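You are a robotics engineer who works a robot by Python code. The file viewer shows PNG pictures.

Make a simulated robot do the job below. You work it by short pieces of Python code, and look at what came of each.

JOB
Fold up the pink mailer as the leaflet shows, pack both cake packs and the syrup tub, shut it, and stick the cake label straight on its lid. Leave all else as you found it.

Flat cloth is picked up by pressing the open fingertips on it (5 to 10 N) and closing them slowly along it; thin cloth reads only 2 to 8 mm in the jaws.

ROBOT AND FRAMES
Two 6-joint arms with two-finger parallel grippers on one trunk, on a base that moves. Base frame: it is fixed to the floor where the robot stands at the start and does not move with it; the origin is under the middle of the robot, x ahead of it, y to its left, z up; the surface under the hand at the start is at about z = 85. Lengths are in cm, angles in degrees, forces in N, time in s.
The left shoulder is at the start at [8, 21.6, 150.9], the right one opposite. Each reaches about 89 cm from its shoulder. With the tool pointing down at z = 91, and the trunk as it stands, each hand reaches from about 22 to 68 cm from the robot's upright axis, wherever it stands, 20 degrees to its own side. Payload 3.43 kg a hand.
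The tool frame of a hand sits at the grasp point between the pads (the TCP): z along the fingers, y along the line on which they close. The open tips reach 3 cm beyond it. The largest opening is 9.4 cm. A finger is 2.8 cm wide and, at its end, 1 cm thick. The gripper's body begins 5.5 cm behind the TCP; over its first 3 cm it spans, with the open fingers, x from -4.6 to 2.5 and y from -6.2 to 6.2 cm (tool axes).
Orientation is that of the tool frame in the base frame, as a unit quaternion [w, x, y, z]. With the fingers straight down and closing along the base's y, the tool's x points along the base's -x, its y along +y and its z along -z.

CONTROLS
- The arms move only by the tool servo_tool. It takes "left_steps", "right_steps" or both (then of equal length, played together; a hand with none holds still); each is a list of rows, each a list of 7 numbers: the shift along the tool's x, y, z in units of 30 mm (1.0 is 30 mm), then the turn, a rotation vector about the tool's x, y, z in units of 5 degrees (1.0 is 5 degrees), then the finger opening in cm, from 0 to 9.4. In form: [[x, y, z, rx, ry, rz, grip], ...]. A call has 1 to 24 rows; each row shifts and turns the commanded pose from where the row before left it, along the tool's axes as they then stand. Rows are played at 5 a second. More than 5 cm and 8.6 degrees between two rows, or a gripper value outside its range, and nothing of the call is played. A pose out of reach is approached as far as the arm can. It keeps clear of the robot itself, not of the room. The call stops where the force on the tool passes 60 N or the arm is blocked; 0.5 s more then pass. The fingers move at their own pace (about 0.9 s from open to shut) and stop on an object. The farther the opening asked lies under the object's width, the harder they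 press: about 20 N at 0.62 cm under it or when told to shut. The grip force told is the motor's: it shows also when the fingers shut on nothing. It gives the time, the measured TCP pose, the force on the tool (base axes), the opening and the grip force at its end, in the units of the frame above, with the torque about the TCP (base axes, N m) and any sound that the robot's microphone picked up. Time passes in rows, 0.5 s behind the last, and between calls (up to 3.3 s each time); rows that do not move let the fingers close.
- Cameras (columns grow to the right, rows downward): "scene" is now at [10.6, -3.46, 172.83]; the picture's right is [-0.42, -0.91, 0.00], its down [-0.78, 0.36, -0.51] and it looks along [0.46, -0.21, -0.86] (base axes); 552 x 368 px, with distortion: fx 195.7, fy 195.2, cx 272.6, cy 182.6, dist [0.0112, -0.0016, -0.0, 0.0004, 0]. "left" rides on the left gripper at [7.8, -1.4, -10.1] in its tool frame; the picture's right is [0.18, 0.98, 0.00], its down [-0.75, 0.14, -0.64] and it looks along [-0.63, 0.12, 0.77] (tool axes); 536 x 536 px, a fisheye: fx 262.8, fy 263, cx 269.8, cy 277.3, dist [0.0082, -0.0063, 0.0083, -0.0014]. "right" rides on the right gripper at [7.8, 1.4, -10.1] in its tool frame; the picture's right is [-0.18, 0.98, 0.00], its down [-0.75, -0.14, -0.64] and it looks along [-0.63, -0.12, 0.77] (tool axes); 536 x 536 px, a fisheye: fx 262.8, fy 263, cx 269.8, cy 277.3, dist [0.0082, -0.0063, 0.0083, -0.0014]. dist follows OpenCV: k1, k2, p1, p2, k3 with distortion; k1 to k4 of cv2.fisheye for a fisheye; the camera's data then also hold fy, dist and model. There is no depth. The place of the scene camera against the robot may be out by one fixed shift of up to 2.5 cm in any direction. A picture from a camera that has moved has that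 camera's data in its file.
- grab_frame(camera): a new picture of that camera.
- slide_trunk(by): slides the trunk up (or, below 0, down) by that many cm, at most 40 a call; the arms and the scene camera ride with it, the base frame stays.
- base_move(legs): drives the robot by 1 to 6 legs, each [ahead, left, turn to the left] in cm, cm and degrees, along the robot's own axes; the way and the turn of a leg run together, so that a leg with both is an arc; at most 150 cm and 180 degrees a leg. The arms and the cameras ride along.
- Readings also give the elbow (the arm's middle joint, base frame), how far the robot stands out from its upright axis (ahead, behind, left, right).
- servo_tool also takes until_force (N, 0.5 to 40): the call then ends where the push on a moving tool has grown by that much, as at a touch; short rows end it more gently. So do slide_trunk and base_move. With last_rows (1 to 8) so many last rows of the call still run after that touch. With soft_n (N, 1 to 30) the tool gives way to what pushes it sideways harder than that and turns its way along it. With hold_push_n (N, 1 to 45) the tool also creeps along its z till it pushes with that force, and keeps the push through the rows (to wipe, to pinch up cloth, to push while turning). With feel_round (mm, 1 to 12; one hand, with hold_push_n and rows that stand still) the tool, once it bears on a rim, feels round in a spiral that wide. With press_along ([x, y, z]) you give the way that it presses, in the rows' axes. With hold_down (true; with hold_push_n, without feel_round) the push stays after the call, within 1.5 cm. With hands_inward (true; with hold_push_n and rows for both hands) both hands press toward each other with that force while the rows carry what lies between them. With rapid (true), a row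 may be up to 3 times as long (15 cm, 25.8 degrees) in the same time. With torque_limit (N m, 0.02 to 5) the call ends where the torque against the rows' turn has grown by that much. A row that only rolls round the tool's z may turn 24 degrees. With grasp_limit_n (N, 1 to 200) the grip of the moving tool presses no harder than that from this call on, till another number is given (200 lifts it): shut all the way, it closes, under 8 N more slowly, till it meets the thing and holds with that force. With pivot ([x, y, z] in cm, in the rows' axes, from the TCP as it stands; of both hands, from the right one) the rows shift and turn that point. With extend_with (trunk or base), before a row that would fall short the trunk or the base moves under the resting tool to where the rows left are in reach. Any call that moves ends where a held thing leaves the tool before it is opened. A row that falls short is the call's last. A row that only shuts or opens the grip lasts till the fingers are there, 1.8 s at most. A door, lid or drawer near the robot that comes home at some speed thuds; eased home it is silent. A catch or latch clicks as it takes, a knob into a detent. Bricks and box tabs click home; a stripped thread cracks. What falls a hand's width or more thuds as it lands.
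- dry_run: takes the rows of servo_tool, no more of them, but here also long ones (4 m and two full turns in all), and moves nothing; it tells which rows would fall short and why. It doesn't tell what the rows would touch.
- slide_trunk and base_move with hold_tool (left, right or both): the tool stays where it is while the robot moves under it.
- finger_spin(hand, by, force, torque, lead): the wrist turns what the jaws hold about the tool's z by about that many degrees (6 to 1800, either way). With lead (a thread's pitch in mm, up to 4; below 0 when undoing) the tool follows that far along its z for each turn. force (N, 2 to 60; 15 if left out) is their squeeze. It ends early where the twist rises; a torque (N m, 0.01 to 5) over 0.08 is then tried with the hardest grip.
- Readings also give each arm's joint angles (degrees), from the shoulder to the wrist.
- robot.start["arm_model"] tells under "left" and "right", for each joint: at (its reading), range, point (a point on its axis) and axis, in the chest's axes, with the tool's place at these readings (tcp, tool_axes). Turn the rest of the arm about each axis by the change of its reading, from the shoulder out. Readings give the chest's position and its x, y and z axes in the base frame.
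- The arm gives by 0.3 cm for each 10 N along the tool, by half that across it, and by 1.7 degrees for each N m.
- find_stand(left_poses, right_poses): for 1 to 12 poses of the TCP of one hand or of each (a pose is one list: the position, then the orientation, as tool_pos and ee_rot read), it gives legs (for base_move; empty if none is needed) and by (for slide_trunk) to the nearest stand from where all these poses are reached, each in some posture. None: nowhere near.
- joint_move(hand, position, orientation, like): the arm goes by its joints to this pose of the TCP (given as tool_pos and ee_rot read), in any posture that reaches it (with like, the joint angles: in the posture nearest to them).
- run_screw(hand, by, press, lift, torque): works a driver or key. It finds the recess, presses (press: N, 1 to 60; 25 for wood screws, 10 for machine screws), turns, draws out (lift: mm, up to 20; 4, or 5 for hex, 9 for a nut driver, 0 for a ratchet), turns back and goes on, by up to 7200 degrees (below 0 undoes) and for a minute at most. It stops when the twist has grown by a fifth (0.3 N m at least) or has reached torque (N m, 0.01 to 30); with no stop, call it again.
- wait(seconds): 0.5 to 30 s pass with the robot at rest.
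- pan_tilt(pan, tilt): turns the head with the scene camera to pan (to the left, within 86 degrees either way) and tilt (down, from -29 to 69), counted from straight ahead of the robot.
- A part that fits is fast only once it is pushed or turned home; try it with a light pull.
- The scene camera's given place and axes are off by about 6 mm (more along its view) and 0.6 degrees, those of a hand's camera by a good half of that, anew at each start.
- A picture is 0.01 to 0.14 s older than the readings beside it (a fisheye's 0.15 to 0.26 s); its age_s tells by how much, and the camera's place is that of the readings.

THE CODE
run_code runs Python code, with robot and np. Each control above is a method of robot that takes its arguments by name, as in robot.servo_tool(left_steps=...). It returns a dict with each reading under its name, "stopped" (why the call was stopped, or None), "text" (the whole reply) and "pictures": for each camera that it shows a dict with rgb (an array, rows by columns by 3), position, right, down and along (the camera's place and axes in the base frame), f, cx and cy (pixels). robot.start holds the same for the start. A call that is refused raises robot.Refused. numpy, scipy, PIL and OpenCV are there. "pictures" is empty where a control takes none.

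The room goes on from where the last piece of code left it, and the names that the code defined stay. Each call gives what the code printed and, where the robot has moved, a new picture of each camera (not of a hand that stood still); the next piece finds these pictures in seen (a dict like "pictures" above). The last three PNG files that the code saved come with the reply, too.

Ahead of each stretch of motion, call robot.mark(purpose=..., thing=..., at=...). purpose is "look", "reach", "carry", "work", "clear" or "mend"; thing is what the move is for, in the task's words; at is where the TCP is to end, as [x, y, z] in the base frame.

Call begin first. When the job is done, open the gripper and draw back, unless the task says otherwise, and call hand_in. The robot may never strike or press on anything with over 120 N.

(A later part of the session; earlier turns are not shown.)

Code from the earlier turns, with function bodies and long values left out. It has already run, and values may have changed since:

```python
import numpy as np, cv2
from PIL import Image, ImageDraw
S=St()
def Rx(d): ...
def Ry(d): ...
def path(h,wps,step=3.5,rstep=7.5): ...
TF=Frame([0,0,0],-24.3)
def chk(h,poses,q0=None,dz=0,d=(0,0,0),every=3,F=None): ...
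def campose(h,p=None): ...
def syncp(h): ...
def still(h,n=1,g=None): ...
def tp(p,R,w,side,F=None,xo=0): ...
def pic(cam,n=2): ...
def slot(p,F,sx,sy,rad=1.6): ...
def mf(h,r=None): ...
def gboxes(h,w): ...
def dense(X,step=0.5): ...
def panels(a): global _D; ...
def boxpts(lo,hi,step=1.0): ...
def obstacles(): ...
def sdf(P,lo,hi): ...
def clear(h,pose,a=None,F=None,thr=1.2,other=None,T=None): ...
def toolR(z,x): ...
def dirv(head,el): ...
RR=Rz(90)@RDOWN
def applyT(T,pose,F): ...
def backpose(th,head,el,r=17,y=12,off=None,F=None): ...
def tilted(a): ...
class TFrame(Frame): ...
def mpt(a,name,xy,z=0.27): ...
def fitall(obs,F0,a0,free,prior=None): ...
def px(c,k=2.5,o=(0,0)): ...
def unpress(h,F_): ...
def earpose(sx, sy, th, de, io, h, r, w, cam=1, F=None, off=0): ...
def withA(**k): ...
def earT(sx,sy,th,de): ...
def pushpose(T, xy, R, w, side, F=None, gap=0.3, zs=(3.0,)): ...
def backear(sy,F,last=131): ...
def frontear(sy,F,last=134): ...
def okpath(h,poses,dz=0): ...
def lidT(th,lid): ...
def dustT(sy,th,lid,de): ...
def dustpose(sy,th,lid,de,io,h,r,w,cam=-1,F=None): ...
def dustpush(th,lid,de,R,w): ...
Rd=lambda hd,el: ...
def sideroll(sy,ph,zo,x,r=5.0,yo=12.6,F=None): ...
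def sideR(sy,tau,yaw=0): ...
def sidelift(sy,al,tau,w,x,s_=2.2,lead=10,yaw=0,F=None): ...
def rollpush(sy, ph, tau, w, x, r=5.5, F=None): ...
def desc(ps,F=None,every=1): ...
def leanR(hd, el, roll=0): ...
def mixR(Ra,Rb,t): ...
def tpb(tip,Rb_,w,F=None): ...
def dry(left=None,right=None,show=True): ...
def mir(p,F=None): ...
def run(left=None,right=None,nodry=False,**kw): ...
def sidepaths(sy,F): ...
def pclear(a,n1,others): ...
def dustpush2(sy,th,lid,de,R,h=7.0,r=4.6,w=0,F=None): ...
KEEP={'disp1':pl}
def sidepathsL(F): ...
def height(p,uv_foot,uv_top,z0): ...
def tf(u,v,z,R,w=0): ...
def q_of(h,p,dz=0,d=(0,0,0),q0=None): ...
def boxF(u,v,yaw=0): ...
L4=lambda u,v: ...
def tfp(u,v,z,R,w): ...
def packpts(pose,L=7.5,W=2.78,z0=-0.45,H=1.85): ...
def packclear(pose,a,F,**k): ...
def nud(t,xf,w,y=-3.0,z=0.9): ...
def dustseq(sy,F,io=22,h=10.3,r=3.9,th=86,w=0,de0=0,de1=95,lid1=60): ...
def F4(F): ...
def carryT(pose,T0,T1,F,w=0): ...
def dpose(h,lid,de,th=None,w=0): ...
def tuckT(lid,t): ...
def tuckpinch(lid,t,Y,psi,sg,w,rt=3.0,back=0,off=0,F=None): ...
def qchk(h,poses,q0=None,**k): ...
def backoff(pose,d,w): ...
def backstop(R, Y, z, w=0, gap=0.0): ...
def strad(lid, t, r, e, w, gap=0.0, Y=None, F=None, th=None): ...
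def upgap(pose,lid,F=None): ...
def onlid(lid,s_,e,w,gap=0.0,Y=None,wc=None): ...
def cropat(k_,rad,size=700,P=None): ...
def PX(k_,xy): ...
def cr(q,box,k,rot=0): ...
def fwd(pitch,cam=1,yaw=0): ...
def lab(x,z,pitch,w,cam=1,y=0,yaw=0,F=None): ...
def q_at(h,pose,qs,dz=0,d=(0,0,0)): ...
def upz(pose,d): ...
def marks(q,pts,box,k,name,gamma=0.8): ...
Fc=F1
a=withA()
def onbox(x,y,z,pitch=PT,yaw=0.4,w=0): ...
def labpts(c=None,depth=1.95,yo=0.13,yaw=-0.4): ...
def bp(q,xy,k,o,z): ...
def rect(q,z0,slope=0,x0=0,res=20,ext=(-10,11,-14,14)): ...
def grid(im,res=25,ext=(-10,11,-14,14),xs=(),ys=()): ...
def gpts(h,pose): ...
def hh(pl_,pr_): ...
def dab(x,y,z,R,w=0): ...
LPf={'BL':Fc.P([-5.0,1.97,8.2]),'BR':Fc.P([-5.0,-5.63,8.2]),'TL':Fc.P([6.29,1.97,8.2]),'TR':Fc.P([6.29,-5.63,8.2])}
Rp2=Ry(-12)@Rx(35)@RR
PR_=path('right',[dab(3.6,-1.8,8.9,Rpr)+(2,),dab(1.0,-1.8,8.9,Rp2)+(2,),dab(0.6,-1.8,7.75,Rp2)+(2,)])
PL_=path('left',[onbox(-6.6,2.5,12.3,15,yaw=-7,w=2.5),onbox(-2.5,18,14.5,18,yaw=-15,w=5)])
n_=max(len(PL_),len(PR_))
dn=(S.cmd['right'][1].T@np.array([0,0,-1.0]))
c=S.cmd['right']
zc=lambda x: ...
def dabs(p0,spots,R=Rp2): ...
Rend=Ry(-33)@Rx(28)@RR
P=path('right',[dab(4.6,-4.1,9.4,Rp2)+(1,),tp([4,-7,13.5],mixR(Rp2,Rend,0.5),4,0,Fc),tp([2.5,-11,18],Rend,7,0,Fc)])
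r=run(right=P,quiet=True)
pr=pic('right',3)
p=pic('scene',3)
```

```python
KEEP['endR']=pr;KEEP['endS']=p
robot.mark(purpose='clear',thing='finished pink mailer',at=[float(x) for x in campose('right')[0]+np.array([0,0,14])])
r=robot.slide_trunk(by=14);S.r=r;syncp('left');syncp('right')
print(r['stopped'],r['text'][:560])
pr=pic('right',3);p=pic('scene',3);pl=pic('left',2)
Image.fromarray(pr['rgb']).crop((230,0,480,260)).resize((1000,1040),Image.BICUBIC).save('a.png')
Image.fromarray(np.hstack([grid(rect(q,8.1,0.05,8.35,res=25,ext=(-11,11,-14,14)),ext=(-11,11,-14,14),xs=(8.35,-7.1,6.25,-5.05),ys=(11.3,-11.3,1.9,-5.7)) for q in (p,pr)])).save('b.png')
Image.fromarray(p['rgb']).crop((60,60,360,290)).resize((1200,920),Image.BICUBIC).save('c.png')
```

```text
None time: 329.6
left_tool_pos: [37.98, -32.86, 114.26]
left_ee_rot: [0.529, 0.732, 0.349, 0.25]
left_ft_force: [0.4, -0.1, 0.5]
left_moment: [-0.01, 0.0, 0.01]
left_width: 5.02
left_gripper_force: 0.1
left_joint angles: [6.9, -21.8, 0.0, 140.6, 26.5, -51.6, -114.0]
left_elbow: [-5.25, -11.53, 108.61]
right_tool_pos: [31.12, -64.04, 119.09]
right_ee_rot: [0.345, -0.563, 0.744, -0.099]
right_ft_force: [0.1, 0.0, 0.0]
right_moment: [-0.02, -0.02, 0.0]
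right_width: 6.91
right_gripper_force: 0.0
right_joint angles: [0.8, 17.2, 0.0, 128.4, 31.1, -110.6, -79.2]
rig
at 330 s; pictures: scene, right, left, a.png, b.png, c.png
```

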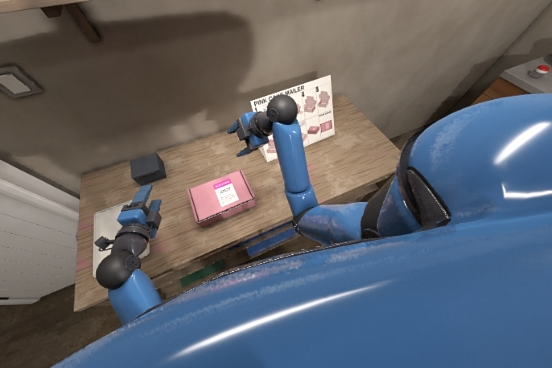

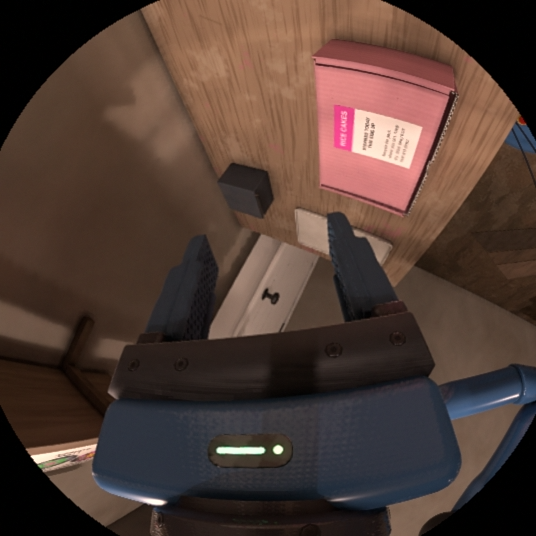

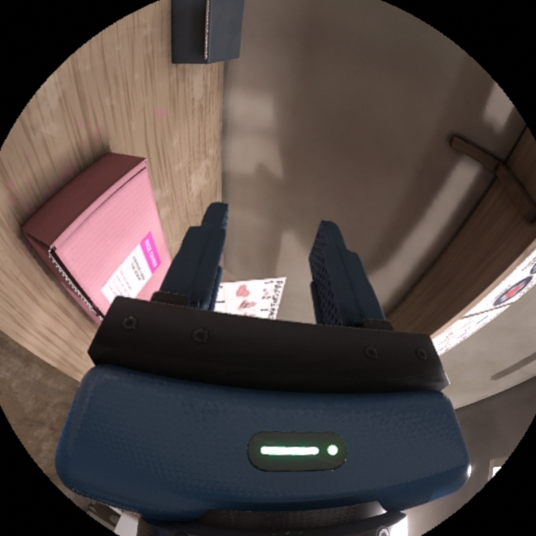

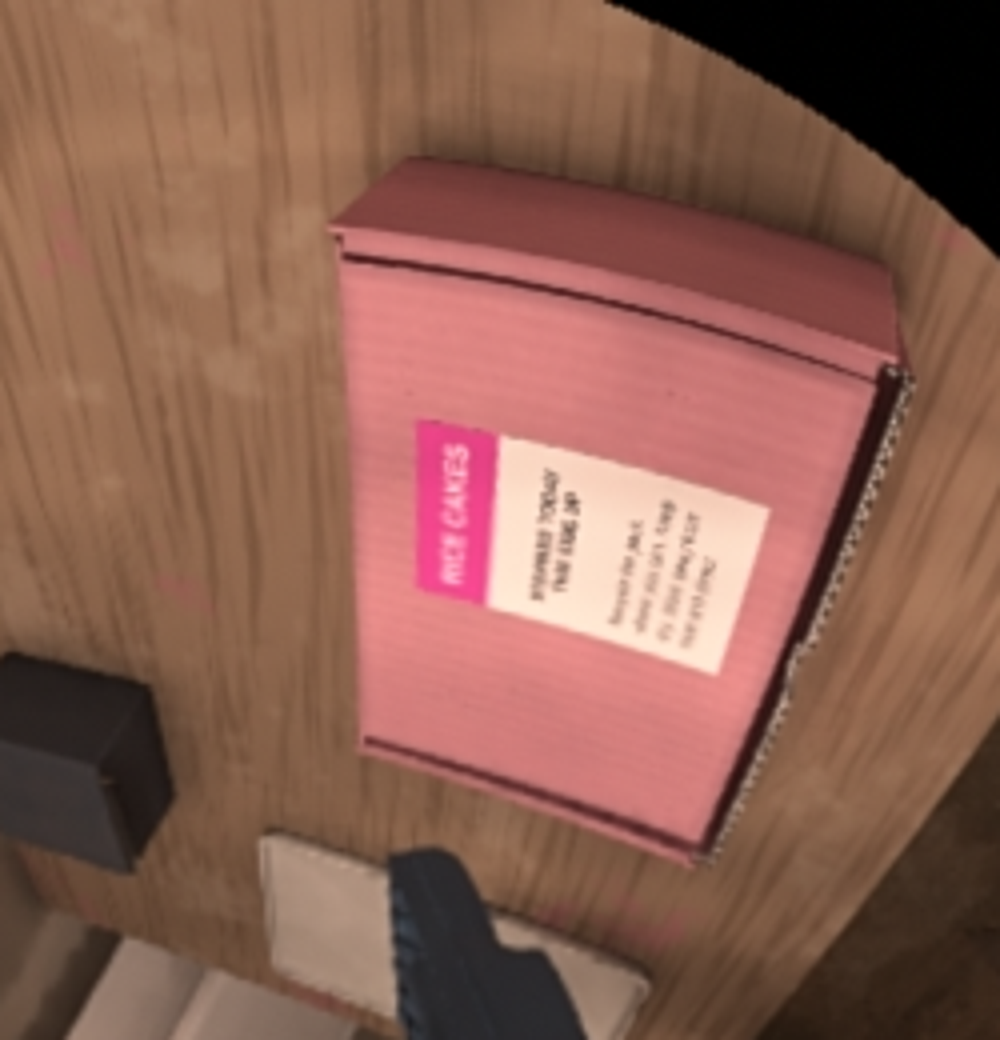

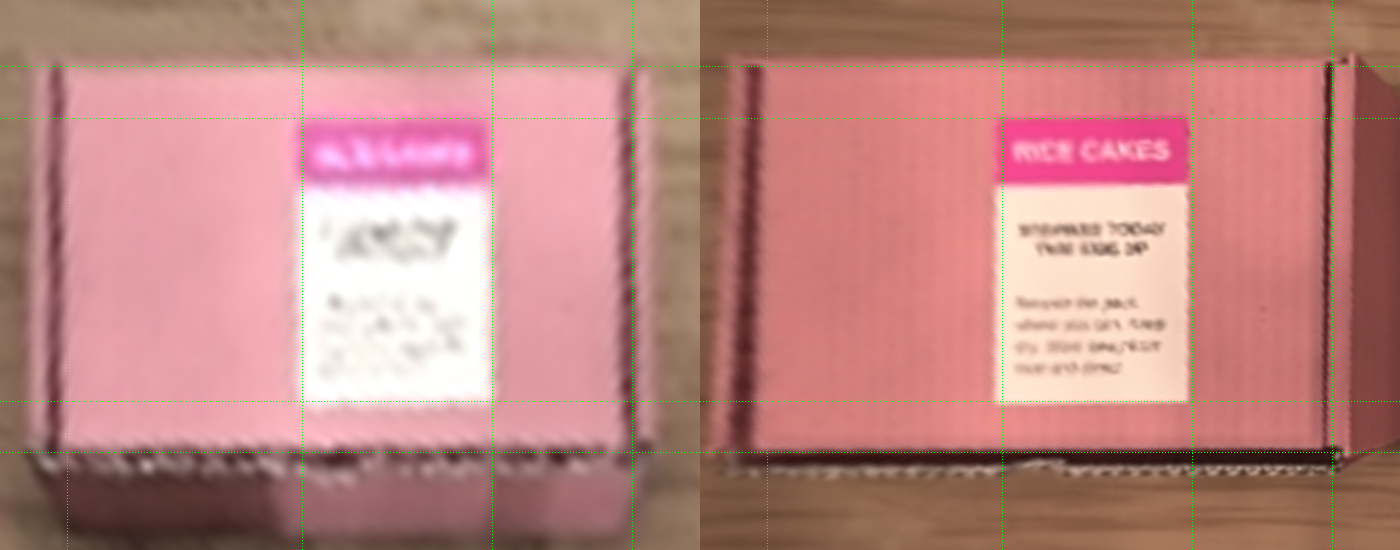

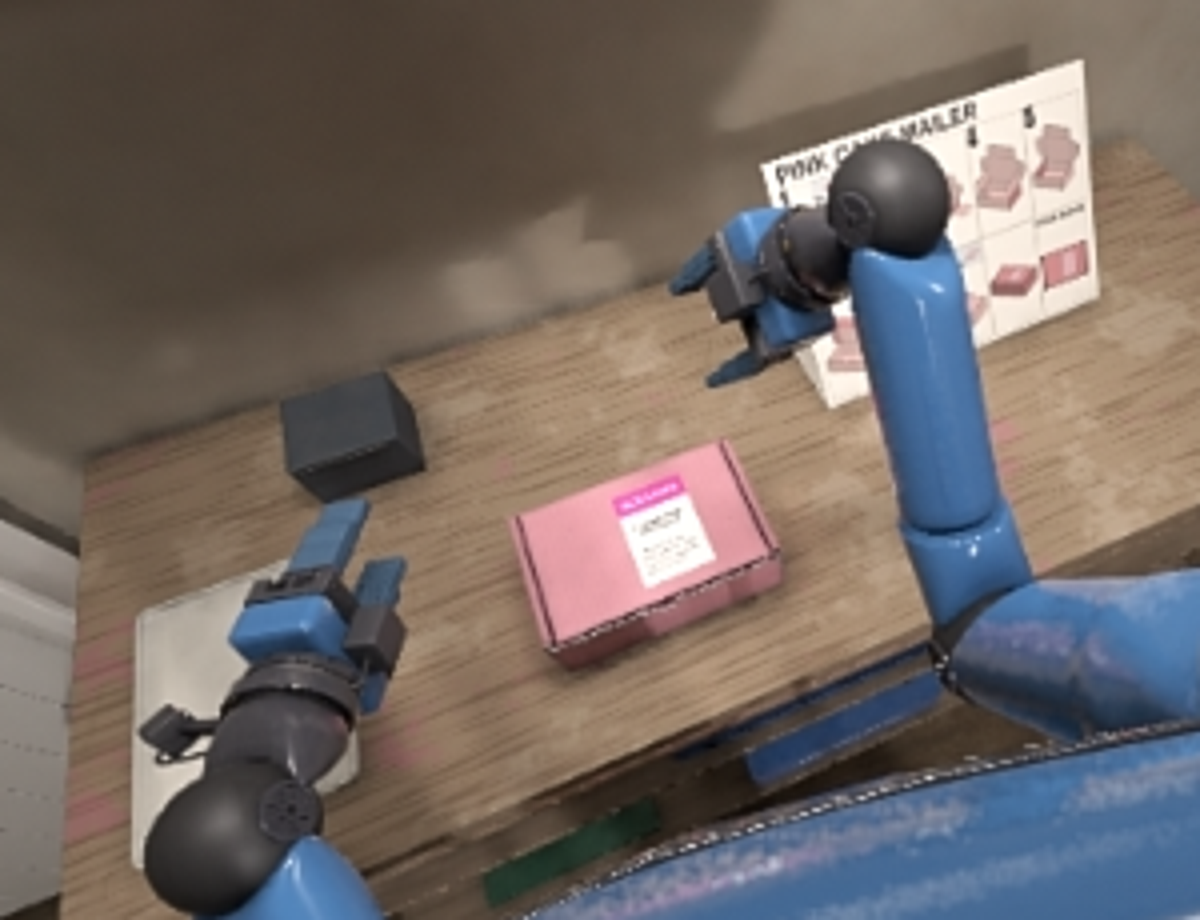

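Request:
hand_in()

```text
Handed in.
```

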